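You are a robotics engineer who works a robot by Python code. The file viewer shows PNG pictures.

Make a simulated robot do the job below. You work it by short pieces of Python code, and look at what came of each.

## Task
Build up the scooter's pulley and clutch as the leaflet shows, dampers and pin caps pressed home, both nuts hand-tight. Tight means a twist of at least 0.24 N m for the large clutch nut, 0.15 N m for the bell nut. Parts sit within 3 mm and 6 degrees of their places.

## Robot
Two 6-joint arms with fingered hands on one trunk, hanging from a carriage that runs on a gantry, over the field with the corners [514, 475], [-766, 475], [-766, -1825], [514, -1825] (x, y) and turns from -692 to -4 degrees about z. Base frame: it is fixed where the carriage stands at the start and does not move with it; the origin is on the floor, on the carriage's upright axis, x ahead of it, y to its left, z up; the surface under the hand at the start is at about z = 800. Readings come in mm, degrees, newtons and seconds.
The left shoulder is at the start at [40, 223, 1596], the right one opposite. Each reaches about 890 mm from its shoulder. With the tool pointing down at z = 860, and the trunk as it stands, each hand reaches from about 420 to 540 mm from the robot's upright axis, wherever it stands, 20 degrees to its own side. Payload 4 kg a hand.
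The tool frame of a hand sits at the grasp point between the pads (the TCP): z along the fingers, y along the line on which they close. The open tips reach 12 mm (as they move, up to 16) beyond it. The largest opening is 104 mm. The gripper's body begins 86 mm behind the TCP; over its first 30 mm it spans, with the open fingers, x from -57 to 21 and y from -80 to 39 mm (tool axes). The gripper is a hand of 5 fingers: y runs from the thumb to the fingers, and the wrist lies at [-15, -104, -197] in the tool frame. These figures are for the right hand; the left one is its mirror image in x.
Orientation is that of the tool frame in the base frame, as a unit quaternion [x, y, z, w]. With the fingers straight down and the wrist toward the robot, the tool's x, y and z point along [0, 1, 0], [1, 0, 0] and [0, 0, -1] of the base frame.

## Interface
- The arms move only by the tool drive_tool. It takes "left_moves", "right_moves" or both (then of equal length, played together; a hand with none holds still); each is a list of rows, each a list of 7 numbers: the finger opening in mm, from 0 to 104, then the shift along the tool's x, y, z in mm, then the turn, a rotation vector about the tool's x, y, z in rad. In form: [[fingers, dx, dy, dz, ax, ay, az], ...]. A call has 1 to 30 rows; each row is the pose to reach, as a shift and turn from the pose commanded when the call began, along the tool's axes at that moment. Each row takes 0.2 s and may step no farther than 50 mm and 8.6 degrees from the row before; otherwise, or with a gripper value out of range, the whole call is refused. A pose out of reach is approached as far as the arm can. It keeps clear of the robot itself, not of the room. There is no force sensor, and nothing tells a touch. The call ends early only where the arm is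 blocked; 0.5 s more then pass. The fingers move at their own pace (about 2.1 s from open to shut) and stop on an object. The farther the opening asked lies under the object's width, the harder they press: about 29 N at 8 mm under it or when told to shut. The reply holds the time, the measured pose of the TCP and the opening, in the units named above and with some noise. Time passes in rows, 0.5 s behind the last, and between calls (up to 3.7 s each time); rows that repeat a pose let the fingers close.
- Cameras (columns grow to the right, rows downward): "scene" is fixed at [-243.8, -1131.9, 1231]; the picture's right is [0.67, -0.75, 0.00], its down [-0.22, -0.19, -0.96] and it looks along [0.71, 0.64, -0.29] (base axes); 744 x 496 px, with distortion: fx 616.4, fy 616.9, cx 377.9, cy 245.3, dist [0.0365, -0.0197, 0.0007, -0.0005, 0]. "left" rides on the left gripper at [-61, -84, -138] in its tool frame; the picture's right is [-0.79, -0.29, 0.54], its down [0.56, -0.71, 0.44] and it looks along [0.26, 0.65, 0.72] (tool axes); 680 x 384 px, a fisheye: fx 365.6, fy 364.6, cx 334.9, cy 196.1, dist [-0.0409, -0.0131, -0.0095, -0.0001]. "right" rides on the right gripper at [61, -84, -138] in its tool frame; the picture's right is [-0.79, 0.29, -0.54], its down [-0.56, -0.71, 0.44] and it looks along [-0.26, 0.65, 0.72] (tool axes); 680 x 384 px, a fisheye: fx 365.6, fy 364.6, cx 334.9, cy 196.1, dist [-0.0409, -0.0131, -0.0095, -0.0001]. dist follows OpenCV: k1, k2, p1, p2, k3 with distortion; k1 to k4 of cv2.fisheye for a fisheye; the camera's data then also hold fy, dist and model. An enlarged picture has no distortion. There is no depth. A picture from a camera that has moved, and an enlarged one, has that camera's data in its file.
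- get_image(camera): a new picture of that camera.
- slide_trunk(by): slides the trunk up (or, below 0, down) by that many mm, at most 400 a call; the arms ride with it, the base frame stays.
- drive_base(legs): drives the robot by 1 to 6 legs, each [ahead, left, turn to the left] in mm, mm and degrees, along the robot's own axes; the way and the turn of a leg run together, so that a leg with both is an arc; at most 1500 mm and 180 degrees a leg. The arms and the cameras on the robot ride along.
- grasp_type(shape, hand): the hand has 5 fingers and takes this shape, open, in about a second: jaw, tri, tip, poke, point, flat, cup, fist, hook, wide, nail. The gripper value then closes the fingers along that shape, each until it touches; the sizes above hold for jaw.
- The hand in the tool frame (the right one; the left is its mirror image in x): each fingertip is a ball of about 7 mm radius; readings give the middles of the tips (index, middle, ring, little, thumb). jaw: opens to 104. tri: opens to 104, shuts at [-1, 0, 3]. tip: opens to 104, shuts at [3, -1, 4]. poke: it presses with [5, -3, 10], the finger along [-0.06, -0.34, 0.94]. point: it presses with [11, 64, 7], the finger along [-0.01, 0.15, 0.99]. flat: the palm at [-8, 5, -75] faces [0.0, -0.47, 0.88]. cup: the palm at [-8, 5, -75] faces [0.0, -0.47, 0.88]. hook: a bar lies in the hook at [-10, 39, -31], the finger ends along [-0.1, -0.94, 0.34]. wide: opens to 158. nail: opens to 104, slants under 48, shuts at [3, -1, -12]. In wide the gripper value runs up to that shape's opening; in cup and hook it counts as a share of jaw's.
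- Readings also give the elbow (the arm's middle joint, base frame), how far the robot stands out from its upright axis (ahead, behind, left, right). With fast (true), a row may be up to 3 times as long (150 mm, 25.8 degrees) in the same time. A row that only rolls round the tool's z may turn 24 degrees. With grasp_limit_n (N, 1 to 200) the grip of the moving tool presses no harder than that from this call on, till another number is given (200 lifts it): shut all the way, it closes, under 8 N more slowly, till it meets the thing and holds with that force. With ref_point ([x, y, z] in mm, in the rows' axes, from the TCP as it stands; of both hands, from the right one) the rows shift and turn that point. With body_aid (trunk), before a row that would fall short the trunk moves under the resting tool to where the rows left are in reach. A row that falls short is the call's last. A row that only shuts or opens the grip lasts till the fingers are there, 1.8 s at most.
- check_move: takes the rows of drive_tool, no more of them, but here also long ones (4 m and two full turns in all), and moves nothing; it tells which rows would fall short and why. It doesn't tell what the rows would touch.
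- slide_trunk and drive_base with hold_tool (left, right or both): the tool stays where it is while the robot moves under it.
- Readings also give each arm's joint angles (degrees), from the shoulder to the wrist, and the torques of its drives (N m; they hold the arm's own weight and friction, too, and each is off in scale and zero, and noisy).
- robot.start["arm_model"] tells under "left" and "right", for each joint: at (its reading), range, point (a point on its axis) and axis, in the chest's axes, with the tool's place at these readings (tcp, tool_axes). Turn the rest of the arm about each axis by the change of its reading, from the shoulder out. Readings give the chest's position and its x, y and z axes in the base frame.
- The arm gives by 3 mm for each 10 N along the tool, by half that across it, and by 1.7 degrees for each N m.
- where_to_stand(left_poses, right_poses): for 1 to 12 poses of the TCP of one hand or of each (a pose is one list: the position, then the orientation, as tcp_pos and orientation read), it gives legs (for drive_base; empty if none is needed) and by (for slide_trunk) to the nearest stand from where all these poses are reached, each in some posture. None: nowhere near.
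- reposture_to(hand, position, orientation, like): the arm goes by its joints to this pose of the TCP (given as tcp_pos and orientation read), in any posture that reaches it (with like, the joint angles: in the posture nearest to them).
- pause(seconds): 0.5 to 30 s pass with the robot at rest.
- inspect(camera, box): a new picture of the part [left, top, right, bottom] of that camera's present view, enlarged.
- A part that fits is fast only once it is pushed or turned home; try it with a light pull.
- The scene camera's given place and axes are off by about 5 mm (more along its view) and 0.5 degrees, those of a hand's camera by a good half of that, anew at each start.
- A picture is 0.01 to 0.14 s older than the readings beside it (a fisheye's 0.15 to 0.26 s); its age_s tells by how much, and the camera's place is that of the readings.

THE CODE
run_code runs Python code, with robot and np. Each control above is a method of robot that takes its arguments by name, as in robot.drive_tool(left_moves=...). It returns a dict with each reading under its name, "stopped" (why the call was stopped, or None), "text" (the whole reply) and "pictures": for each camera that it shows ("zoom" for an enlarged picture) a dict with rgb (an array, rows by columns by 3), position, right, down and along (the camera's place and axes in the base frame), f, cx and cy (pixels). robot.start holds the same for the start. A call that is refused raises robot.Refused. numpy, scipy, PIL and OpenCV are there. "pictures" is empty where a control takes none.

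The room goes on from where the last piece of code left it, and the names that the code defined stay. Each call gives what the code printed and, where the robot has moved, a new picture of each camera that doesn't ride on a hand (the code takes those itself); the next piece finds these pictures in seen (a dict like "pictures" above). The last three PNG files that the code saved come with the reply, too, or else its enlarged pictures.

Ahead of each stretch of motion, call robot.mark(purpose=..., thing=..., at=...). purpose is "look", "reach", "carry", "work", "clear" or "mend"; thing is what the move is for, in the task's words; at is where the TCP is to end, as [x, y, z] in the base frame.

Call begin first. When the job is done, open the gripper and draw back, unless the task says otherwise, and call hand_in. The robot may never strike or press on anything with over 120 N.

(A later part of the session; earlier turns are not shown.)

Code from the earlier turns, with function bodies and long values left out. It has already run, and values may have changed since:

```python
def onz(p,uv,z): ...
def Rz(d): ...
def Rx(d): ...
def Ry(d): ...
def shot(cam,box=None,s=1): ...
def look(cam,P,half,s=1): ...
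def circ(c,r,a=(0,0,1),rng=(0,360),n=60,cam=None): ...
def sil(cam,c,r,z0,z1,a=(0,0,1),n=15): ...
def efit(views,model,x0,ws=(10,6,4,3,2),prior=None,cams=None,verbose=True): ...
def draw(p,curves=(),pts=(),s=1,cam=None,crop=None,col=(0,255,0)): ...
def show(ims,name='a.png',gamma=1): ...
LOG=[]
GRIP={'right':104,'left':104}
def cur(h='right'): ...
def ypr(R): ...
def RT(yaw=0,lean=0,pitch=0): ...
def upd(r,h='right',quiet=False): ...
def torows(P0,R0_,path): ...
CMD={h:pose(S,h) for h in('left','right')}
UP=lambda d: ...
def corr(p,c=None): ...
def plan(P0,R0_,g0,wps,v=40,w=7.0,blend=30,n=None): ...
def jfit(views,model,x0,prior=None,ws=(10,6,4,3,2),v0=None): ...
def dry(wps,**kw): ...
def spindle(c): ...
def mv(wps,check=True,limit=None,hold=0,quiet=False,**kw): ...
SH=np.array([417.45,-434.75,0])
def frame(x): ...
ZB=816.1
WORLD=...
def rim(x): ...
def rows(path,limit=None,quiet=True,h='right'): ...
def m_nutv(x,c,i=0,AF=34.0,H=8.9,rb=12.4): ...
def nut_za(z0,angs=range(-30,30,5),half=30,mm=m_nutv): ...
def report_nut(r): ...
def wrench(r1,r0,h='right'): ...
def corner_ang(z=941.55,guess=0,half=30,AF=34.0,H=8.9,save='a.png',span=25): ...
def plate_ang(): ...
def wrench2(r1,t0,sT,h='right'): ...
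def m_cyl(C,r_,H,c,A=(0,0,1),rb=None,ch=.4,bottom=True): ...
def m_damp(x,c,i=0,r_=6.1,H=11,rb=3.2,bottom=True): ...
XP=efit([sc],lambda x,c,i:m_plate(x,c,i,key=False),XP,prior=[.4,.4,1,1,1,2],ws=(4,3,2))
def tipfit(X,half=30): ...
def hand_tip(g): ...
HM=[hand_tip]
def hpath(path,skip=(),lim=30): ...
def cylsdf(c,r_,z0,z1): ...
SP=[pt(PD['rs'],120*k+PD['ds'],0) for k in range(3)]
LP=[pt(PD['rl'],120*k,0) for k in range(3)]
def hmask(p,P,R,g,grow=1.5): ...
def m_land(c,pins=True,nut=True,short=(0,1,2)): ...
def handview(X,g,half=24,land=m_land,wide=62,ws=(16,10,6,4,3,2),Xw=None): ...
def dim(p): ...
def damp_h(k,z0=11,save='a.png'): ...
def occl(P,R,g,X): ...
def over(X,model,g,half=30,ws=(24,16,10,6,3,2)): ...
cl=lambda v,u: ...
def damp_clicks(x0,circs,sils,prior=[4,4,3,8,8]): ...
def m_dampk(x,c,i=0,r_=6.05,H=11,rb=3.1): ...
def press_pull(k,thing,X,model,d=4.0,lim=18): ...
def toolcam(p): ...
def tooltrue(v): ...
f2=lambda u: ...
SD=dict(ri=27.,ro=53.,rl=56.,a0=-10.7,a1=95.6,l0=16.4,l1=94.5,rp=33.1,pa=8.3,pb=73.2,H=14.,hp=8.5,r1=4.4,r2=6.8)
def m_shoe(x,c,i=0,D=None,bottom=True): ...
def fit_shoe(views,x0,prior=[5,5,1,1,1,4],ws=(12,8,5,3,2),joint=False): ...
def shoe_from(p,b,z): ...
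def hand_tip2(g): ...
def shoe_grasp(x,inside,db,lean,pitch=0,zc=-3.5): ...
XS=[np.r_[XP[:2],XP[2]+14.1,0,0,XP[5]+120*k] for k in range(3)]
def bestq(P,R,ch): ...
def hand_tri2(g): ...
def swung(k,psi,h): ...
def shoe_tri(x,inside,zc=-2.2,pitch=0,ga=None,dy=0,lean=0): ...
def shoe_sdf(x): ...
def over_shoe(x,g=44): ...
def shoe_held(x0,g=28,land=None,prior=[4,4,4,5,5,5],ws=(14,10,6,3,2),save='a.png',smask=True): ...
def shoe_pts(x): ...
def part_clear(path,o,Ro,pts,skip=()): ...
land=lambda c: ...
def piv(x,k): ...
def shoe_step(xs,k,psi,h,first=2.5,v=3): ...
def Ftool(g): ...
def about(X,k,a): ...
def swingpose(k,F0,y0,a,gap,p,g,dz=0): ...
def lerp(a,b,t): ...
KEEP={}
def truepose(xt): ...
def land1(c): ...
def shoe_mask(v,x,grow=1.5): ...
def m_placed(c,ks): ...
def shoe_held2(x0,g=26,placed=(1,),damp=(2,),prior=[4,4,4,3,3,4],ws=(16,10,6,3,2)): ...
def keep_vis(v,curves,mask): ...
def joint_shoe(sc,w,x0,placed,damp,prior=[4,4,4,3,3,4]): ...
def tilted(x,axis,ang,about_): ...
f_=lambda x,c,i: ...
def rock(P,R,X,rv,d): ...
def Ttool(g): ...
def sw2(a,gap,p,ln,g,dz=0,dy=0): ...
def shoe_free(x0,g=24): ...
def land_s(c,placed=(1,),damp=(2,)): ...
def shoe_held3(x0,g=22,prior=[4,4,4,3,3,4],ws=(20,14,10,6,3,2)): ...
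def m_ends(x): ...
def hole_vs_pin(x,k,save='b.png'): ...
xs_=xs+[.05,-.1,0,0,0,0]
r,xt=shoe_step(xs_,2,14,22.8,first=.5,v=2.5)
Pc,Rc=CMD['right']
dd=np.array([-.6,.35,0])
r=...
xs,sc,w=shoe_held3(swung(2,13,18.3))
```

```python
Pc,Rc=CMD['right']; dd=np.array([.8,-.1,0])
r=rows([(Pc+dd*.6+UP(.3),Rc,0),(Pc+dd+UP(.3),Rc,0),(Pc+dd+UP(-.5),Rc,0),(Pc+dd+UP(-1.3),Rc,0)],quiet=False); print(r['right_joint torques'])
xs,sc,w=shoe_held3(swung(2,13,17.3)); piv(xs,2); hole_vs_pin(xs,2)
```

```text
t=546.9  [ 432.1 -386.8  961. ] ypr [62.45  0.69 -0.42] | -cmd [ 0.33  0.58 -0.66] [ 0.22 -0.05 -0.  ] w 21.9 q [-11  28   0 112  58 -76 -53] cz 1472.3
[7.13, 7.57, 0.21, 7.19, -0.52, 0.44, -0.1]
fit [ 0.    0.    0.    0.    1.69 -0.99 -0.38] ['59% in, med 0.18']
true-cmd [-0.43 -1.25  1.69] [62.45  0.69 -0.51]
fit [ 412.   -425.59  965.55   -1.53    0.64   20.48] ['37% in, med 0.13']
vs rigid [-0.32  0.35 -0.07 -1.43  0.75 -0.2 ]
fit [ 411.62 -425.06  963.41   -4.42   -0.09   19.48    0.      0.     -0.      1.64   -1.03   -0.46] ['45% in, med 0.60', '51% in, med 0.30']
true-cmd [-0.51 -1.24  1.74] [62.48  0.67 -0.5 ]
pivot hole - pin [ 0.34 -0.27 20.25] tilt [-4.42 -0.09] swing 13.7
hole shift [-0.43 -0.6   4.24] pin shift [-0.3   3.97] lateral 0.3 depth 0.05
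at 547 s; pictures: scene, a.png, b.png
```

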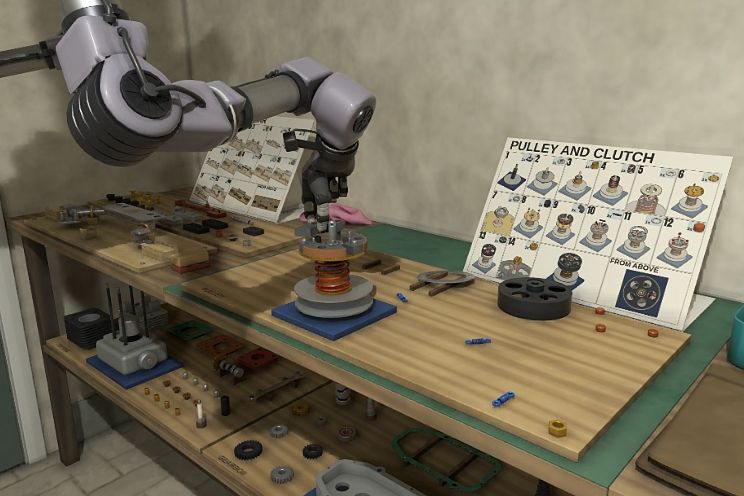

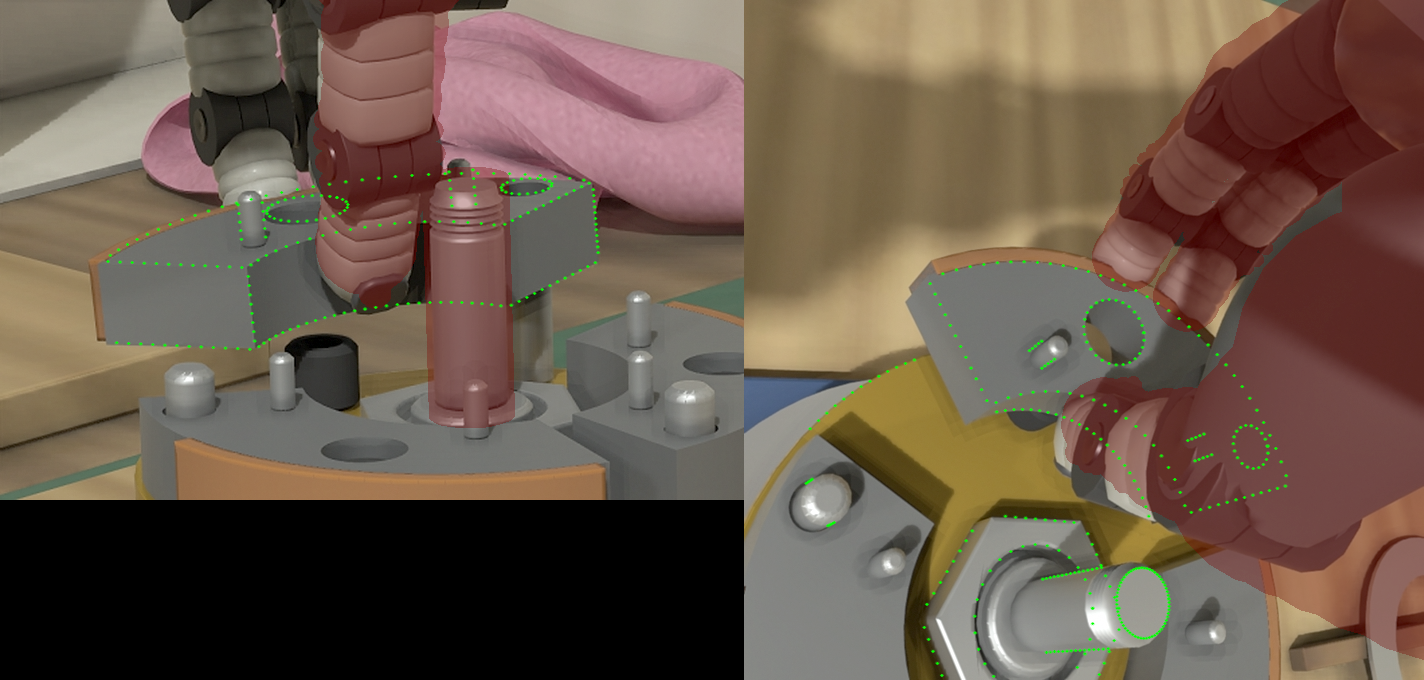

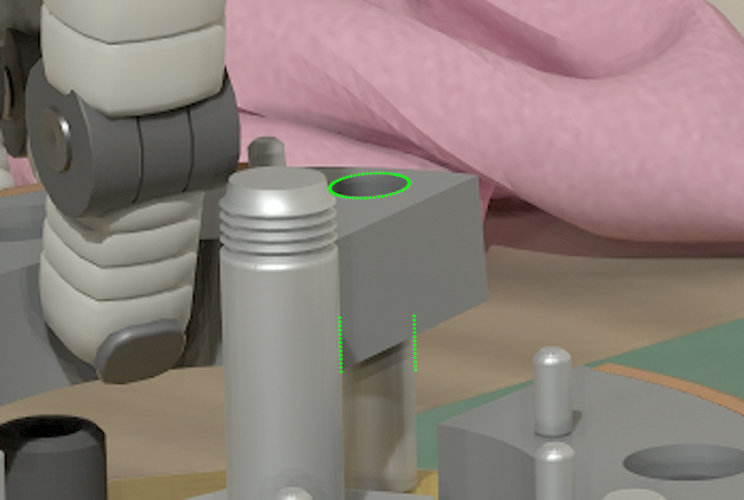

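```python
Pc,Rc=CMD['right']; al=np.array([.71,.7,0]); rt=np.array([.7,-.71,0]); B=Pc-rt*.3+UP(.3)
r=rows([(B-al*.7,Rc,0),(B-al*1.3,Rc,0),(B-al*1.3,Rc,0)],quiet=False); print(r['right_joint torques'])
xs,sc,w=shoe_held3(swung(2,13,17.3)); piv(xs,2); hole_vs_pin(xs,2)
```

```text
t=547.6  [ 430.7 -388.3  962.1] ypr [62.59  0.72 -0.53] | -cmd [ 0.07 -0.22  0.14] [ 0.33 -0.08  0.13] w 21.8 q [-11  29   0 112  58 -76 -54] cz 1472.3
[6.62, 8.04, -0.13, 7.34, -0.28, 0.23, -0.03]
fit [ 0.    0.    0.    0.    1.17 -1.03  1.54] ['60% in, med 0.28']
true-cmd [-0.04 -0.45  0.26] [62.63  0.64 -0.55]
fit [ 412.24 -425.85  964.11   -0.38   -0.15   21.45] ['37% in, med 0.13']
vs rigid [ 0.55  0.04 -0.35 -0.23 -0.02  0.6 ]
fit [ 412.39 -425.76  964.04    0.01    0.05   21.18   -0.      0.      0.      1.17   -1.04    1.71] ['52% in, med 0.53', '57% in, med 0.26']
true-cmd [ 0.1  -0.46  0.14] [62.55  0.65 -0.56]
pivot hole - pin [-0.33  0.31 17.37] tilt [0.01 0.05] swing 12.0
hole shift [-0.02 -0.05  4.26] pin shift [-0.31  3.97] lateral -0.16 depth -0.01
at 548 s; pictures: scene, a.png, b.png
```

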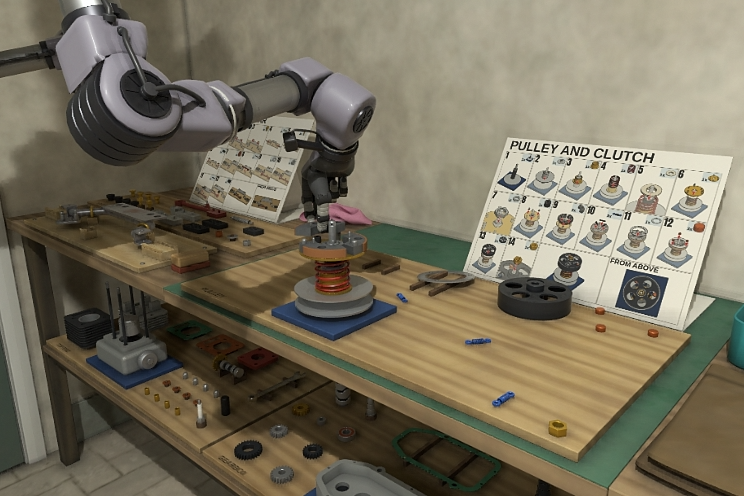

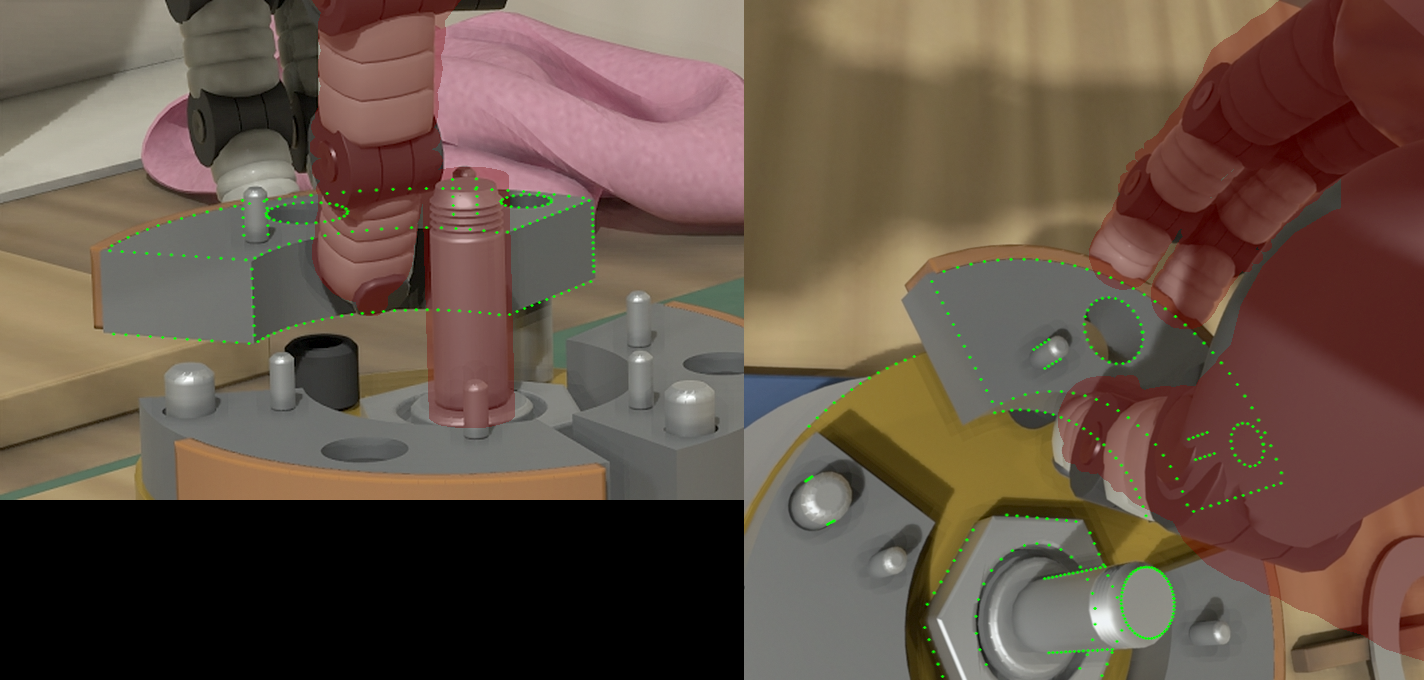

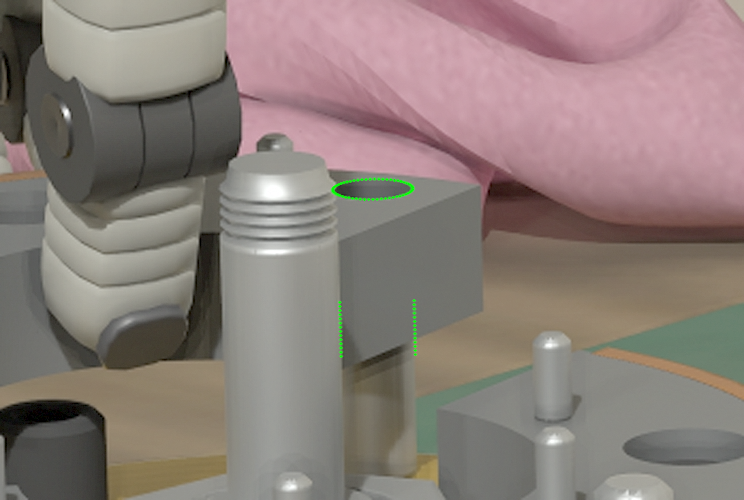

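```python
Pc,Rc=CMD['right']
r=mv([(Pc+[.4,.1,-6.3],Rc,0,2)],hold=0); print(r['right_joint torques'])
xs,sc,w=shoe_held3(swung(2,12,11)); piv(xs,2)
Pt,Rt=tooltrue(w); et=Pt-CMD['right'][0]; Pc,Rc=CMD['right']; C,A,pt=frame(xs); ft=np.array(r['right_fingertips']); print(ft[[0,1,4]])
F0=Pt+Rt@np.array([-1.3,17.4,1.5]); print('F0 r',np.hypot(*(F0-C)[:2]),F0[2]-C[2]); y0=ypr(Rc)[0]; ch=np.array(r['chest position'])
def sp3(a,gap,p,g,dz=0,dy=0):
    R=RT(y0+dy,0,p); F=about(F0+gap*(Rz(y0)@np.array([1.,0,0])),2,a)+UP(dz); return F-R@Ftool(g),R,g
psi=(XP[5]+240-xs[5]+180)%360-180
seq=[(0,6.5,0,32,0,0),(0,6,7,32,0,0),(0,4.5,14,32,-1,0),(3,2.5,18,32,-2,2),(7.5,2.3,20,32,-2,5),(psi,2.3,21,32,-2,8)]
for s in seq:
    P,R,g=sp3(*s); H=HM[0](g); X=H[:,:3]@R.T+P; d=shoe_sdf(swung(2,psi-s[0],11))(X)-H[:,3]; th=H[:,1]<0
    print(s,hpath([(P,R,g)],lim=10),'thumb',round(d[th].min(),1),'fingers',round(d[~th].min(),1),bestq(P,R,ch)[0])
```

```text
t=548.9  [ 431.1 -387.2  955.3] ypr [62.59  0.72 -0.53] | -cmd [ 0.07  0.78 -0.36] [ 0.33 -0.08  0.13] w 21.8 q [-11  28   0 111  58 -76 -54] cz 1472.3
[7.54, 7.65, -0.13, 7.31, -0.3, 0.25, -0.06]
fit [ 0.    0.    0.    0.    0.65 -1.23 -0.85] ['58% in, med 0.21']
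true-cmd [-0.64 -0.83  1.62] [62.55  0.72 -0.57]
fit [ 412.19 -426.41  959.77   -1.43    0.47   22.05] ['40% in, med 0.18']
vs rigid [ 0.73 -0.27  0.27 -1.34  0.66  1.28]
fit [ 412.82 -425.67  958.19   -0.84    0.62   21.42   -0.     -0.      0.      0.67   -1.29   -0.85] ['50% in, med 0.45', '52% in, med 0.30']
true-cmd [-0.67 -0.82  1.62] [62.55  0.72 -0.54]
pivot hole - pin [ 0.23  0.45 12.  ] tilt [-0.84  0.62] swing 11.7
[[  7.   17.2   3.8]
 [ -9.8  16.3   3.2]
 [ -0.8 -20.8   2.8]]
F0 r 58.2146186925501 -2.2631552077343713
(0, 6.5, 0, 32, 0, 0) {'thread': 8.4, 'spindle': 2.1, 'cnut': 6.6, 'dp2': 8.6} thumb 0.3 fingers 2.7 31
(0, 6, 7, 32, 0, 0) {'spindle': 4.9} thumb 1.7 fingers 2.2 30
(0, 4.5, 14, 32, -1, 0) {'spindle': 9.1} thumb 4.8 fingers 0.7 22
(3, 2.5, 18, 32, -2, 2) {'spindle': 8.6} thumb 7.0 fingers -1.5 18
(7.5, 2.3, 20, 32, -2, 5) {'spindle': 6.8} thumb 7.9 fingers -1.9 15
(np.float64(11.720435638360186), 2.3, 21, 32, -2, 8) {'spindle': 4.5} thumb 7.6 fingers -2.1 14
at 549 s; pictures: scene, a.png
```

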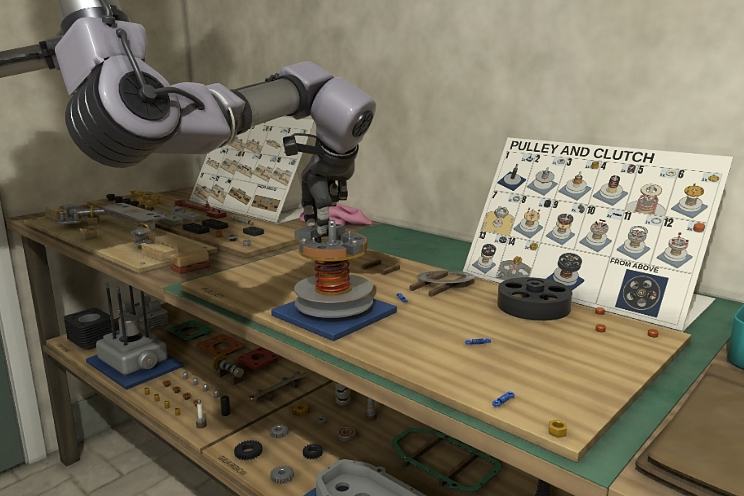

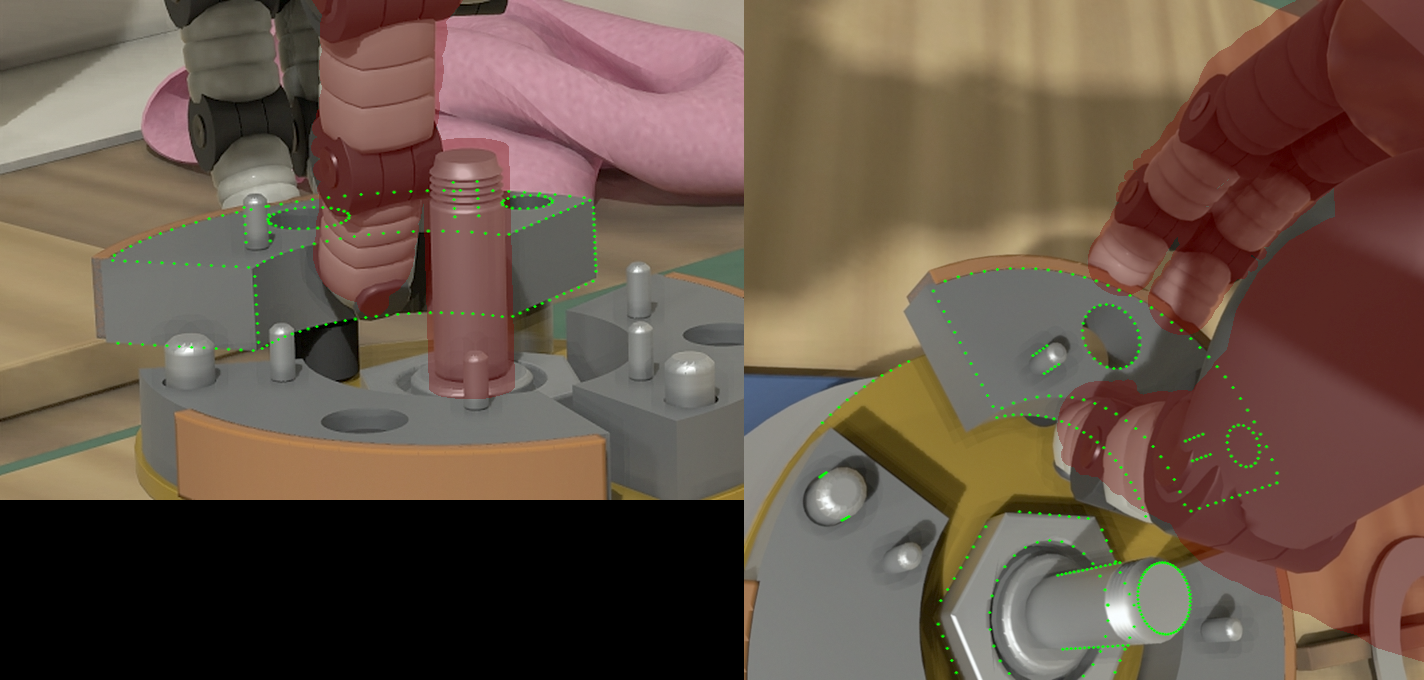

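```python
seq=[(0,7,0,31.5,-.5,0),(0,6.5,7,31.5,-1,0),(0,5,14,31.5,-2,0),(3,3,18,31.5,-3,2),(7.5,2.5,20,31.5,-3,5),(psi,2.5,22,31.5,-3,8)]
W_=[sp3(*s) for s in seq]
path=[lerp((Pt,Rc,31.5),W_[0],.6),W_[0]]
for a_,b_,n_ in zip(W_[:-1],W_[1:],(2,2,2,2,3)): path+=[lerp(a_,b_,(i+1)/n_) for i in range(n_)]
path+=path[-1:]; print(hpath(path))
path=[(P-et,R,g) for P,R,g in path]
t=robot.check_move(right_moves=torows(Pc,Rc,path))['text']; print(t[:60])
if t.startswith('every'):
    robot.mark(purpose='work',thing='third shoe',at=[float(v) for v in path[-1][0]])
    r=rows(path,limit=6,quiet=False); print(r['right_fingertips'])
    a=look('scene',np.array([425,-415,948.]),50); b=look('right',np.array([422,-420,945.]),70)
    show([draw(a,m_shoe(XS[2],corr(a))),b['rgb']],'a.png',.8)
```

```text
{'spring': 19.4, 'thread': 8.4, 'spindle': 2.3, 'plate': 11.2, 'cnut': 6.3, 'pins': 22.9, 'dp2': 7.6, 's1': 26.4, 's0': 20.3}
every row is in reach
right fingertips at the last pose, as 
t=552.0  [ 427.  -394.2  960.5] ypr [70.58  0.23 21.9 ] | -cmd [ 1.09 -0.41 -0.72] [0.16 0.17 0.04] w 31.4 q [  -2   10    0  110   24 -102  -63] cz 1472.3
[[8.3, 21.8, 3.7], [-10.7, 21.8, 4.0], [-25.8, -6.9, -56.0], [-41.6, -8.5, -62.3], [-0.2, -24.3, 3.5]]
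at 552 s; pictures: scene, a.png
```

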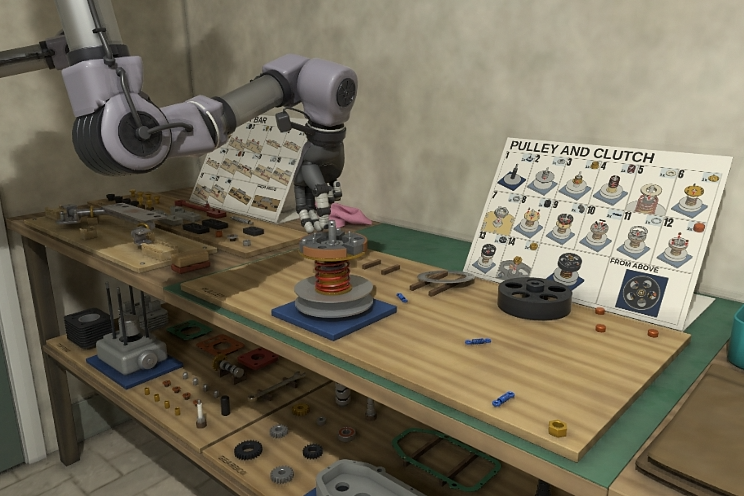

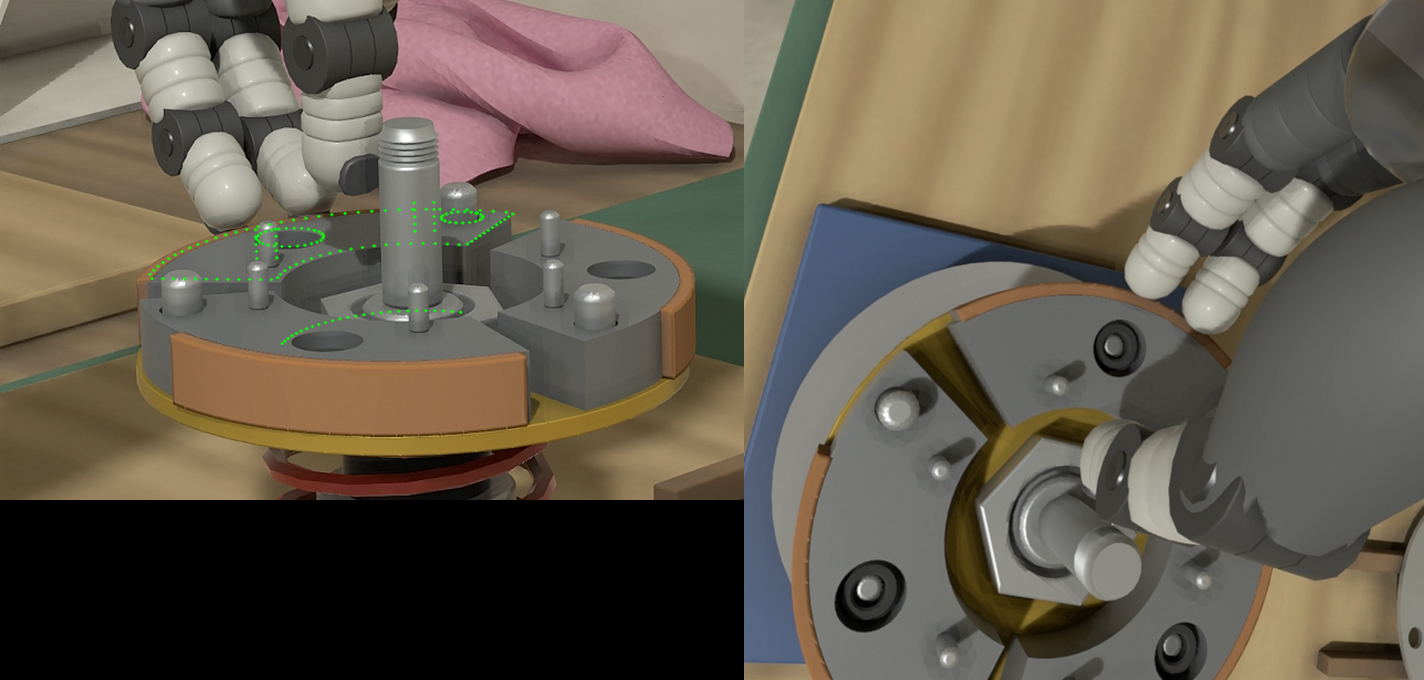

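```python
WORLD['s2']=shoe_sdf(XS[2]); KEEP['top1']=b; KEEP['top1s']=a
L1=shot('scene',[575,212,695,268]); L2=shot('scene',[575,215,630,255]); L3=shot('scene',[612,220,668,262])
show([L1],'a.png'); show([L2,L3],'b.png')
sp=[look('scene',np.array(p),24) for p in([540,-480,820.],[494,-673,820.],[375,-788,820.])]
show([s['rgb'][60:440,100:644] for s in sp],'c.png')
```

```text
at 552 s; pictures: a.png, b.png, c.png
```

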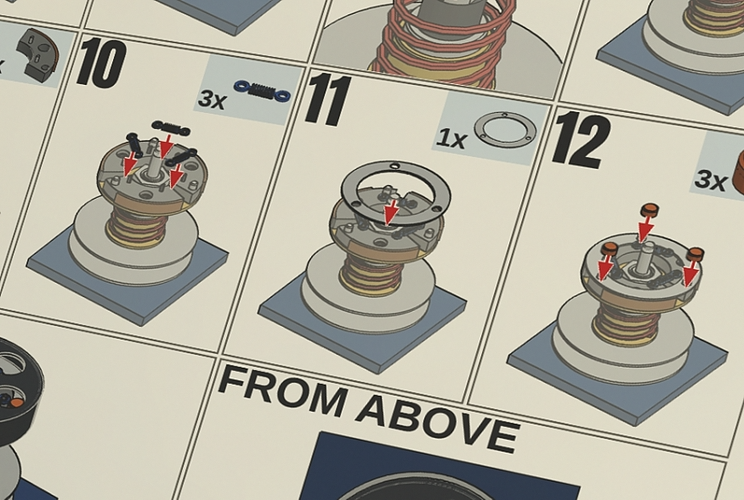

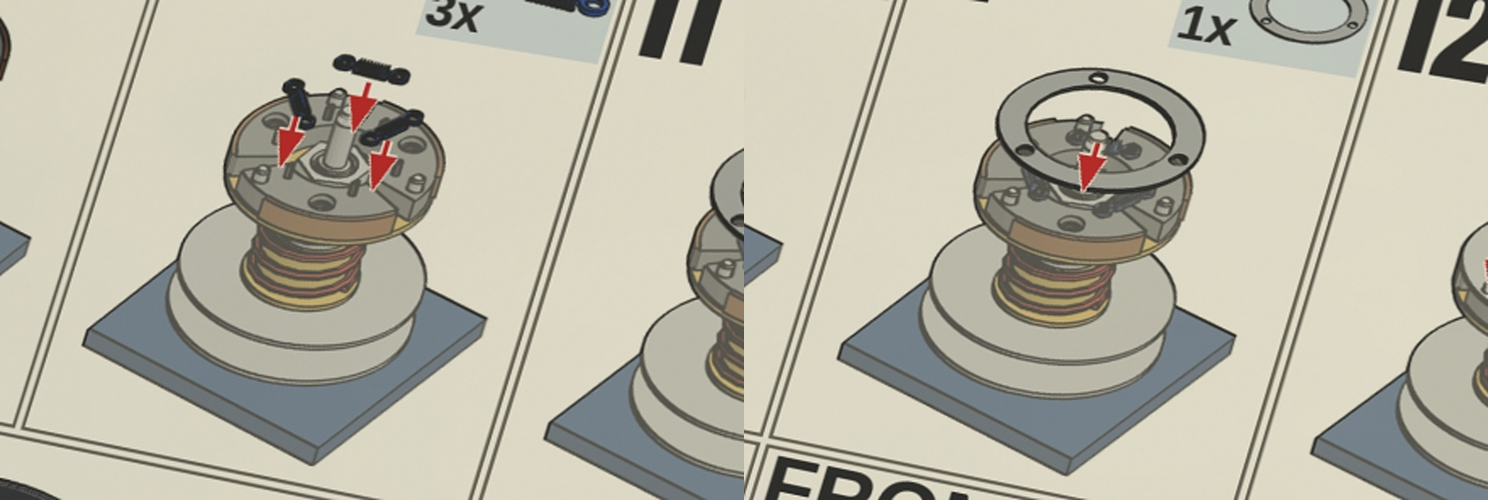

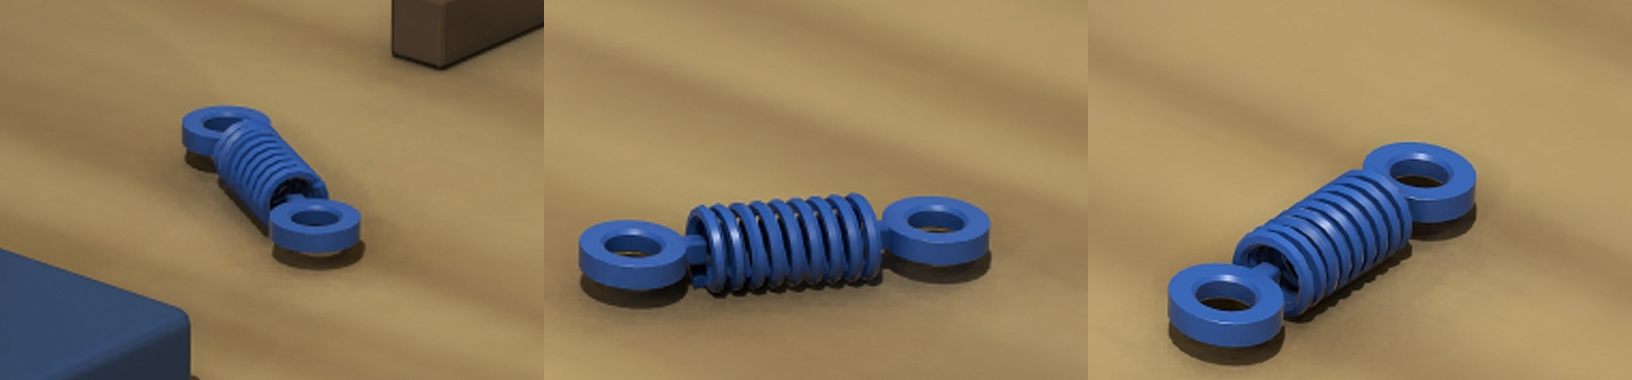

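```python
SPD=dict(L=30.,ro=5.0,ri=2.9,t=3.0,rc=4.25,lc=8.3)
def sframe(x):
    "x: centre, yaw, rise of the +end (deg), roll (deg)"
    R=Rz(x[3])@Ry(-x[4])@Rx(x[5]); return np.array(x[:3],float),R
def m_spr(x,c,i=0,D=None,coil=True):
    D=D or SPD; C,R=sframe(x); A=R[:,2]; u=R[:,0]; o=[]; eye=c['position']; ref=D.get('ref',x); C0,R0_=sframe(ref); e=D.setdefault('eye%d'%(np.linalg.norm(eye-C)>500),np.array(eye)) if 'ref' in D else eye
    for s in(-1,1):
        E=C+u*s*D['L']/2; ts=np.radians(np.linspace(-140,140,29)); ring=lambda r_,z,ts:E+A*z+r_*(np.outer(np.cos(ts),u*s)+np.outer(np.sin(ts),R[:,1]))
        o+=[ring(D['ro']-.12,D['t']/2-.1,ts),ring(D['ri'],D['t']/2,np.radians(np.linspace(0,345,24)))]
        d=R0_.T@(e-C0); a0=np.arctan2(d[1],d[0]*s); tb=a0+np.radians(np.linspace(-65,65,12)); tb=tb[abs((np.degrees(tb)+180)%360-180)<140]
        if len(tb)>2 and abs(np.diff(tb)).max()<.3: o.append(ring(D['ro'],-D['t']/2+.1,tb))
    if coil: o+=sil(c,C,D['rc'],-D['lc']+1.5,D['lc']-1.5,u,n=14)
    return o
def click(v,uv,z): return onz(corr(v),uv,z)
ey=[[(324,183),(415,277)],[(188,299),(492,274)],[(239,350),(431,227)]]
SPR=[]
for s,e_ in zip(sp,ey):
    a_,b_=[np.ravel(click(s,q,ZB+5.8)) for q in e_]; x=np.r_[(a_+b_)/2+UP(-1.5),np.degrees(np.arctan2(*(b_-a_)[1::-1])),0,0]; SPR.append(x); print(x,np.linalg.norm(b_-a_))
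names=list(SPD)
def mm(y,c,i):
    D=dict(zip(names,y[:6])); D['ref']=SPR[i]; x=np.r_[y[6+5*i:8+5*i],ZB+y[4],y[8+5*i:11+5*i]]; return m_spr(x,c,i,D)
y0_=np.r_[[SPD[n] for n in names],np.concatenate([[x[0],x[1],x[3],0,0] for x in SPR])]
y=efit(sp,mm,y0_,prior=[1,.5,.5,.5,.5,.01]+[3,3,5,.5,2]*3,ws=(8,5,3,2))
show([draw(s,mm(y,corr(s),i))[60:440,100:644] for i,s in enumerate(sp)],'c.png')
```

```text
[ 539.93 -480.31  820.4  -120.36    0.      0.  ] 29.903482872559344
[ 481.6  -677.19  820.4   -38.38    0.      0.  ] 30.154921717651813
[ 364.47 -790.33  820.4    -3.85    0.      0.  ] 29.97546971222566
fit [  29.98    5.18    3.04    2.46    4.09    8.3   541.38 -479.24 -120.91    0.07    0.07  481.78 -677.13  -38.86    0.11    0.22  364.81 -790.12   -4.21    0.08    0.14] ['93% in, med 0.16', '87% in, med 0.21', '96% in, med 0.19']
at 552 s; pictures: c.png
```

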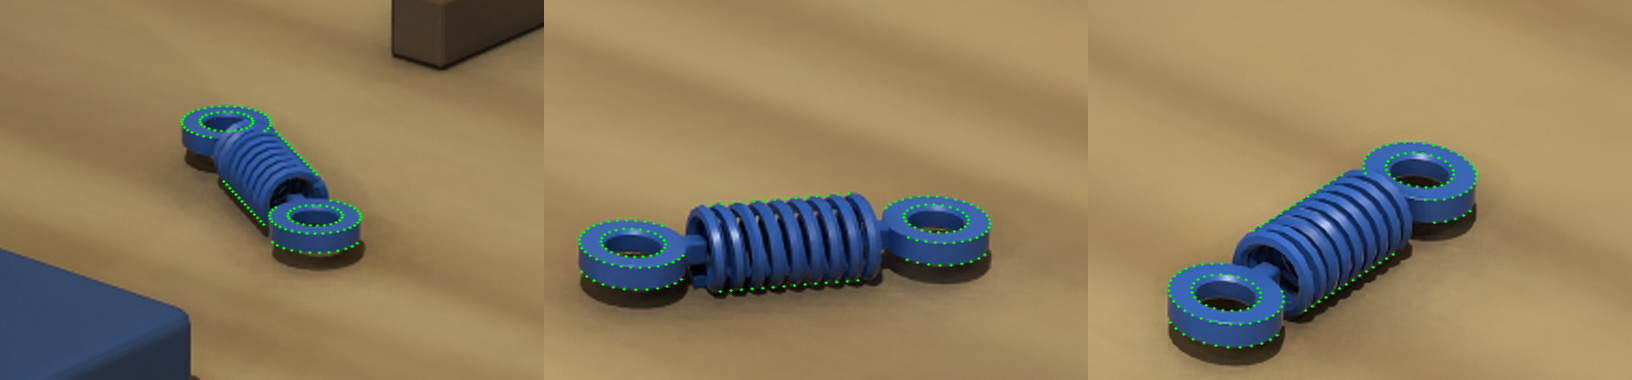

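```python
SPD.update(L=30.,ro=5.18,ri=3.03,t=2.48,rc=4.09)
SPR=[np.r_[y[6+5*i:8+5*i],ZB+4.09,y[8+5*i],0,0] for i in range(3)]
tb=look('right',np.array([419,-432,946.]),64); tb['vp']=np.zeros(6); ts_=look('scene',np.array([417,-435,948.]),40)
tb['mask']=hmask(tb,*cur(),31,1)
def m_top(x,c,ref):
    C,A,pt=frame(x); o=m_shoe(x,c,0,dict(SD,ref=ref),bottom=False)[1:]
    return o
def three(y,c,i):
    o=[]
    for k in range(3): o+=m_top(XS[k]+np.r_[y[3*k:3*k+2],0,0,0,y[3*k+2]],c,XS[k])
    if i==1: o+=spindle(c)+sil(c,SH,6,946,968)+[q for k in (0,) for q in sil(c,LP[k],3.98,15,19,n=5)]
    return o
y3=jfit([ts_,tb],three,np.zeros(9),prior=[1,1,2]*3,ws=(8,5,3,2))
show([draw(dim(v),three(y3,corr(v),i)) for i,v in enumerate((ts_,tb))],'a.png',.75)
XM=[XS[k]+np.r_[y3[3*k:3*k+2],0,0,0,y3[3*k+2]] for k in range(3)]
for k in range(3):
    B=frame(XM[k])[2](SD['rp'],SD['pb']); A_=frame(XM[(k+1)%3])[2](SD['rp'],SD['pa']); piv(XM[k],k); print(k,B,A_,'chord',np.linalg.norm(A_-B),np.degrees(np.arctan2(*(A_-B)[1::-1])))
```

```text
fit [-0.09  0.22  1.62 -0.54 -0.57  1.32  0.42 -1.07  2.19 -0.   -0.    0.    1.2   0.75 -0.41] ['75% in, med 0.47', '59% in, med 0.39']
pivot hole - pin [-0.68 -0.98  0.01] tilt [0. 0.] swing -1.6
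0 [ 395.8  -459.63  946.71] [ 423.8  -467.47  946.71] chord 29.080023263523437 -15.641055636929101
pivot hole - pin [ 0.54 -0.5  -0.07] tilt [0. 0.] swing -1.3
1 [ 448.96 -441.48  946.71] [ 441.49 -413.27  946.71] chord 29.180911582638306 104.83841070708988
pivot hole - pin [-0.6   0.42  0.06] tilt [0. 0.] swing -2.2
2 [ 406.27 -405.01  946.71] [ 385.69 -424.9   946.71] chord 28.621356505896255 -135.99267453829714
at 552 s; pictures: a.png
```

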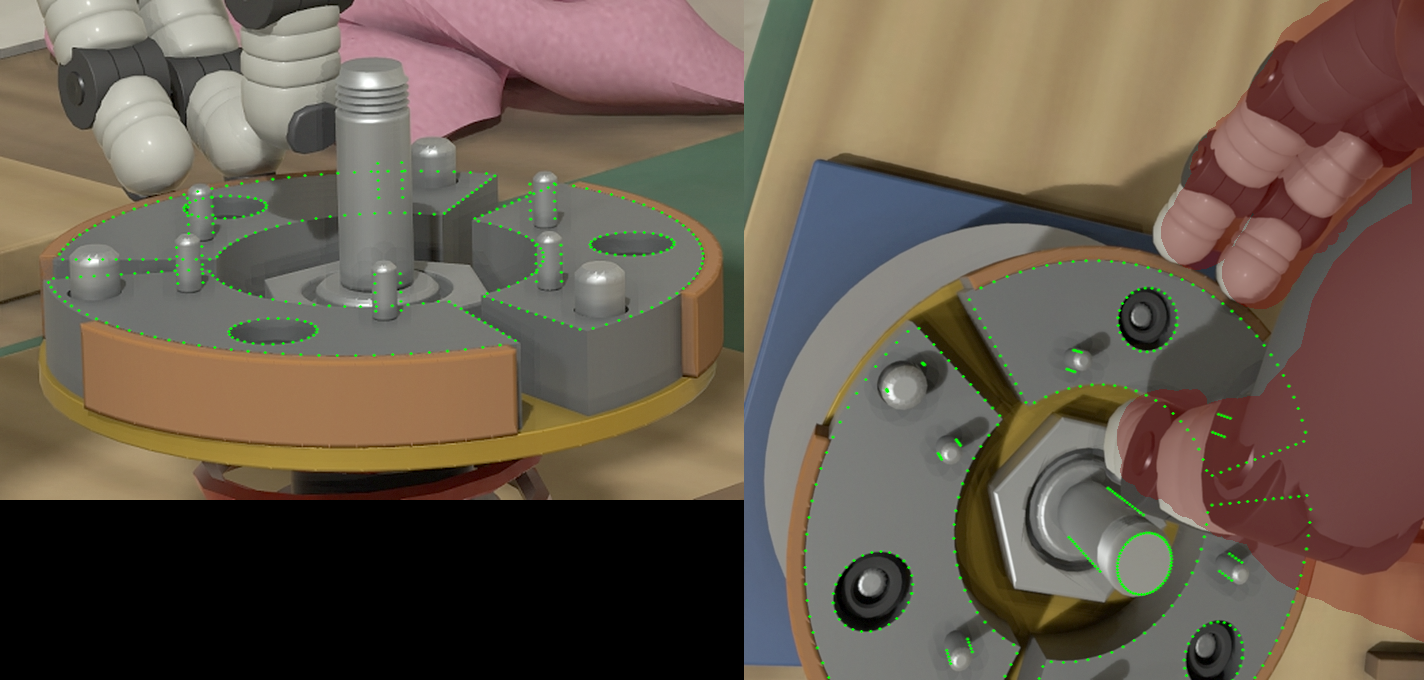

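```python
def m_pin(c,P,top=8.5,rt=1.25):
    return sil(c,P,2.0,1,top-1.5,n=8)+[circ(P+UP(.1),2.0,rng=(-60,60),cam=c,n=6)]
def three(y,c,i):
    o=[]; D=dict(SD,rp=y[9],pa=y[10],pb=y[11])
    for k in range(3):
        x=XS[k]+np.r_[y[3*k:3*k+2],0,0,0,y[3*k+2]]; o+=m_shoe(x,c,0,dict(D,ref=XS[k]),bottom=False)[1:6]; pt=frame(x)[2]
        for a in(D['pa'],D['pb']):
            if not(i==0 and k==2 and a==D['pa']): o+=m_pin(c,pt(D['rp'],a))
        P=np.r_[(Rz(y[12])@(LP[k]-XP[:3]))+XP[:3]]; o+=sil(c,P,3.98,15,19,n=8)
    if i==1: o+=spindle(c)+sil(c,SH,6,946,968)
    return o
v0=tb['vp'].copy(); tb['vp']=np.zeros(6)
y4=jfit([ts_,tb],three,np.r_[y3,33,8,74,.5],prior=[1,1,2]*3+[.5,1,1,1],ws=(5,4,3,2),v0=v0)
show([draw(dim(v),three(y4,corr(v),i)) for i,v in enumerate((ts_,tb))],'a.png',.75)
XM=[XS[k]+np.r_[y4[3*k:3*k+2],0,0,0,y4[3*k+2]] for k in range(3)]
PIN=[]
for k in range(3):
    B=frame(XM[k])[2](y4[9],y4[11]); A_=frame(XM[(k+1)%3])[2](y4[9],y4[10]); piv(XM[k],k); PIN.append([B,A_]); print(k,B,A_,'chord',np.linalg.norm(A_-B),np.degrees(np.arctan2(*(A_-B)[1::-1])))
```

```text
fit [-0.08  0.31  1.68 -0.48 -0.49  1.41  0.45 -1.07  2.15 33.1   8.03 73.95  1.18 -0.   -0.    0.    1.36  0.52 -0.26] ['78% in, med 0.55', '59% in, med 0.28']
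pivot hole - pin [-0.69 -0.93  0.01] tilt [0. 0.] swing -1.7
0 [ 395.29 -459.39  946.71] [ 423.92 -467.6   946.71] chord 29.78090708481142 -15.998094630955583
pivot hole - pin [ 0.67 -0.41 -0.07] tilt [0. 0.] swing -1.4
1 [ 449.15 -441.89  946.71] [ 441.72 -413.16  946.71] chord 29.670224072509605 104.49646332006544
pivot hole - pin [-0.55  0.39  0.06] tilt [0. 0.] swing -2.2
2 [ 406.73 -404.62  946.71] [ 385.48 -424.74  946.71] chord 29.256733354800122 -136.57802083926174
at 552 s; pictures: a.png
```

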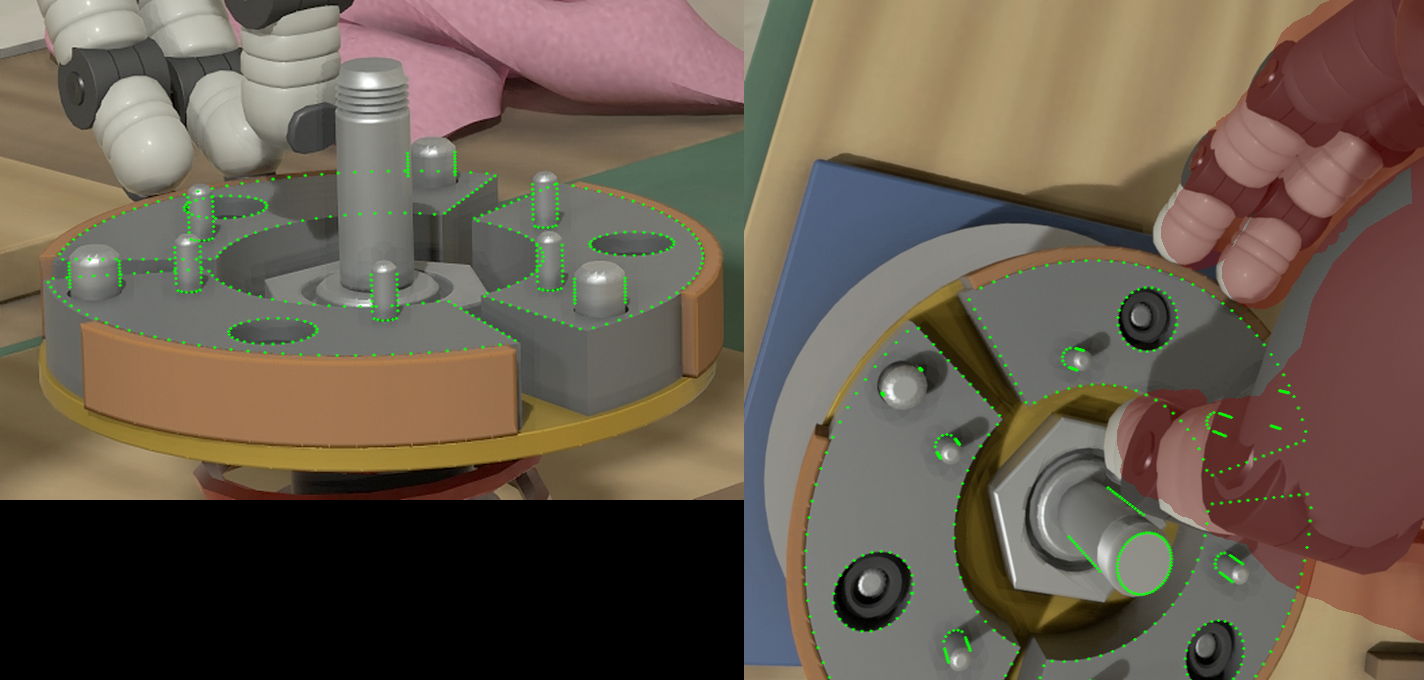

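```python
for k in range(3):
    LP[k]=Rz(1.15)@(LP[k]-XP[:3])+XP[:3]; SP[k]=Rz(1.15)@(SP[k]-XP[:3])+XP[:3]
XP[5]+=1.15; SD.update(rp=33.05,pa=8.0,pb=74.0)
for k in range(3): XS[k]=XM[k]; WORLD['s%d'%k]=shoe_sdf(XM[k])
SEAT=[np.r_[(B+A_)/2+UP(4.09),(np.degrees(np.arctan2(*(A_-B)[1::-1]))+90)%180-90,0,0] for B,A_ in PIN]
SPR[0][3]+=180
print(SEAT,SPR)
for bx,by in((63,-95),(63,-160),(63,-220),(30,-160),(30,-220),(0,-220),(30,-280),(30,-340),(-10,-340)):
    ch=np.array([bx,by,1471.7]); print(bx,by,[bestq(x[:3]+UP(6),RT(x[3]),ch)[0] for x in SPR],[bestq(x[:3]+UP(h),RT(x[3]),ch)[0] for x in SEAT for h in(6,)],[bestq(x[:3]+UP(50),RT(x[3]),ch)[0] for x in SEAT])
```

```text
[array([ 409.61, -463.5 ,  950.8 ,  -16.  ,    0.  ,    0.  ]), array([ 445.43, -427.53,  950.8 ,  -75.5 ,    0.  ,    0.  ]), array([ 396.1 , -414.68,  950.8 ,   43.42,    0.  ,    0.  ])] [array([ 541.38, -479.24,  820.19,   59.09,    0.  ,    0.  ]), array([ 481.78, -677.13,  820.19,  -38.86,    0.  ,    0.  ]), array([ 364.81, -790.12,  820.19,   -4.21,    0.  ,    0.  ])]
63 -95 [28, 19, -99] [27, 16, 24] [19, 15, 17]
63 -160 [38, 25, 15] [24, -99, 21] [17, 2, 14]
63 -220 [32, 29, 11] [8, -99, 21] [6, -99, 13]
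30 -160 [28, 24, 18] [24, 6, 26] [21, 4, 18]
30 -220 [31, 28, 15] [10, -99, 22] [7, -99, 18]
0 -220 [22, 27, 17] [11, -99, 22] [9, -99, 22]
30 -280 [25, 30, 16] [-99, -99, 7] [-99, -99, 4]
30 -340 [18, 23, 19] [-99, -99, -99] [-99, -99, -99]
-10 -340 [19, 23, 21] [-99, -99, -99] [-99, -99, -99]
at 552 s; pictures: none, as the robot has not moved
```

```python
for bx,by in((0,-110),(30,-110),(60,-110),(0,-135),(30,-135),(63,-135)):
    ch=np.array([bx,by,1471.7]); print(bx,by,[bestq(x[:3]+UP(6),RT(x[3]),ch)[0] for x in SPR],[bestq(x[:3]+UP(h),RT(x[3]),ch)[0] for x in SEAT for h in(6,)],[bestq(x[:3]+UP(40),RT(x[3]),ch)[0] for x in SEAT],bestq(SEAT[1][:3]+UP(6),RT(104.5),ch)[0],bestq(SEAT[1][:3]+UP(40),RT(104.5),ch)[0])
ch=np.array([30,-125,1471.7]); print(bestq(SPR[2][:3]+UP(6),RT(SPR[2][3]),ch),bestq(SPR[1][:3]+UP(6),RT(SPR[1][3]),ch),bestq(SEAT[1][:3]+UP(6),RT(-75.5),ch))
print(robot.start['arm_model']['right'])
```

```text
0 -110 [-99, 16, -99] [34, 15, 32] [28, 14, 27] 7 3
30 -110 [-99, 19, -99] [30, 14, 28] [24, 13, 22] -99 4
60 -110 [31, 20, 17] [26, 13, 24] [20, 12, 18] 8 6
0 -135 [-99, 19, 17] [29, 11, 31] [28, 10, 25] 6 -99
30 -135 [21, 22, 22] [29, 10, 27] [23, 9, 21] 6 3
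63 -135 [38, 23, 19] [25, 9, 22] [19, 7, 16] 7 5
(21, array([  6.27,  44.18,   0.  ,  36.51,  92.47, -34.6 , -64.08])) (21, array([  7.98,  22.99,   0.  ,  51.9 ,  -1.46, -31.23,  42.57])) (11, array([ -0.57, -11.05,   0.  ,  93.11, -46.89, -83.  ,  76.38]))
{'at': [-45.42, 64.15, 0.0, 124.84, 10.96, -38.67, 55.35], 'range': [[-66.0, 170.0], [-23.0, 147.0], [0.0, 0.0], [2.0, 144.0], [-164.0, 164.0], [-115.0, 115.0], [-172.0, 172.0]], 'point': [[40.0, -152.3, 0.0], [40.0, -223.0, 0.0], [7.9, -315.9, -31.6], [-45.6, -532.7, -126.9], [33.3, -504.2, -187.3], [232.7, -431.8, -242.4], [265.8, -431.8, -286.3]], 'axis': [[0.0, -1.0, 0.0], [-0.7019, 0.0, 0.7123], [0.0, 0.0, 0.0], [0.641, -0.436, 0.6317], [0.7535, 0.5141, -0.4098], [0.6571, -0.5685, 0.495], [0.6018, 0.0001, -0.7986]], 'slides': [False, False, False, False, False, False, False], 'tcp': [337.1, -416.8, -439.6], 'tool_axes': [[-0.0002, 1.0, 0.0], [1.0, 0.0002, 0.0], [0.0, 0.0, -1.0]]}
at 552 s; pictures: none, as the robot has not moved
```

```python
Pc,Rc=CMD['right']; x=SPR[1]; Rp=RT(x[3]); Ph=x[:3]+UP(55)
wps=[(Pc+[3,10,18],RT(68,0,20),34,15),(Pc+[30,0,50],RT(50,0,12),40,30),(np.array([485,-520,985.]),RT(5,0,4),70),(Ph,Rp,104)]
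path=dry(wps); print(hpath(path))
robot.mark(purpose='clear',thing='third shoe',at=[float(v) for v in wps[1][0]])
```

```text
20 rows; ik err 0.0 q [ -13.   10.   70.    7. -103.  -62.] [ -2.  37. 117.  39. -39.  44.] step 8.0 {'spindle': (9, 'tip'), 'sleeve': (25, 'tip'), 'hub': (37, 'tip'), 'plate': (3, 'tip')}
every row is in reach
{'thread': 26.7, 'spindle': 9.1, 'plate': 19.0, 'cnut': 26.3, 'pins': 25.5, 'dp2': 16.7, 's2': 8.3}
at 552 s; pictures: scene
```

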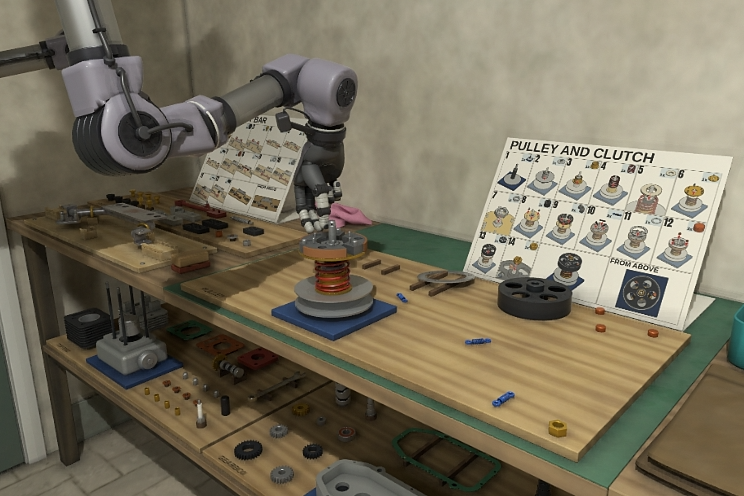

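```python
Rp=RT(x[3]-7); wps[-1]=(Ph,Rp,104)
path=plan(*CMD['right'],GRIP['right'],wps)
rows(path[:6],limit=20)
robot.mark(purpose='reach',thing='blue spring',at=[float(v) for v in x[:3]])
rows(path[6:],quiet=False)
r=upd(robot.grasp_type(shape='nail',hand='right')); GRIP['right']=104; HM[0]=hand_tip2; print(r['right_fingertips'])
r=mv([(x[:3]+UP(22),Rp,48,6)],hold=1); print(r['right_fingertips'])
s_=look('scene',x[:3]+UP(22),42); b_=look('right',x[:3]+UP(8),50)
show([s_,b_],'a.png',.8)
```

```text
t=557.1  [ 481.5 -676.6  874.8] ypr [-45.95   0.49   0.3 ] | -cmd [-0.28  0.53 -0.39] [ 0.55 -0.15 -0.09] w 98.2 q [ -2  30   0  69   2 -42  52] cz 1472.3
t=558.0  [ 481.4 -676.5  874.9] ypr [-45.95   0.38   0.34] | -cmd [-0.38  0.63 -0.29] [ 0.51 -0.04 -0.09] w 97.6 q [ -2  30   0  69   2 -42  52] cz 1472.3
[[11.4, 57.1, 4.1], [-10.0, -2.4, -42.0], [-25.8, -6.9, -56.0], [-41.6, -8.5, -62.3], [0.0, -59.3, 2.4]]
t=560.6  [ 483.  -676.5  841. ] ypr [-45.95   0.38   0.34] | -cmd [ 1.22  0.63 -1.19] [ 0.51 -0.04 -0.09] w 47.6 q [  2  27   0  59  -1 -36  52] cz 1472.3
[[8.4, 29.7, -12.5], [-10.0, -4.1, -47.0], [-26.0, -5.7, -55.1], [-42.5, -10.3, -61.9], [0.4, -31.7, -13.0]]
at 561 s; pictures: scene, a.png
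```

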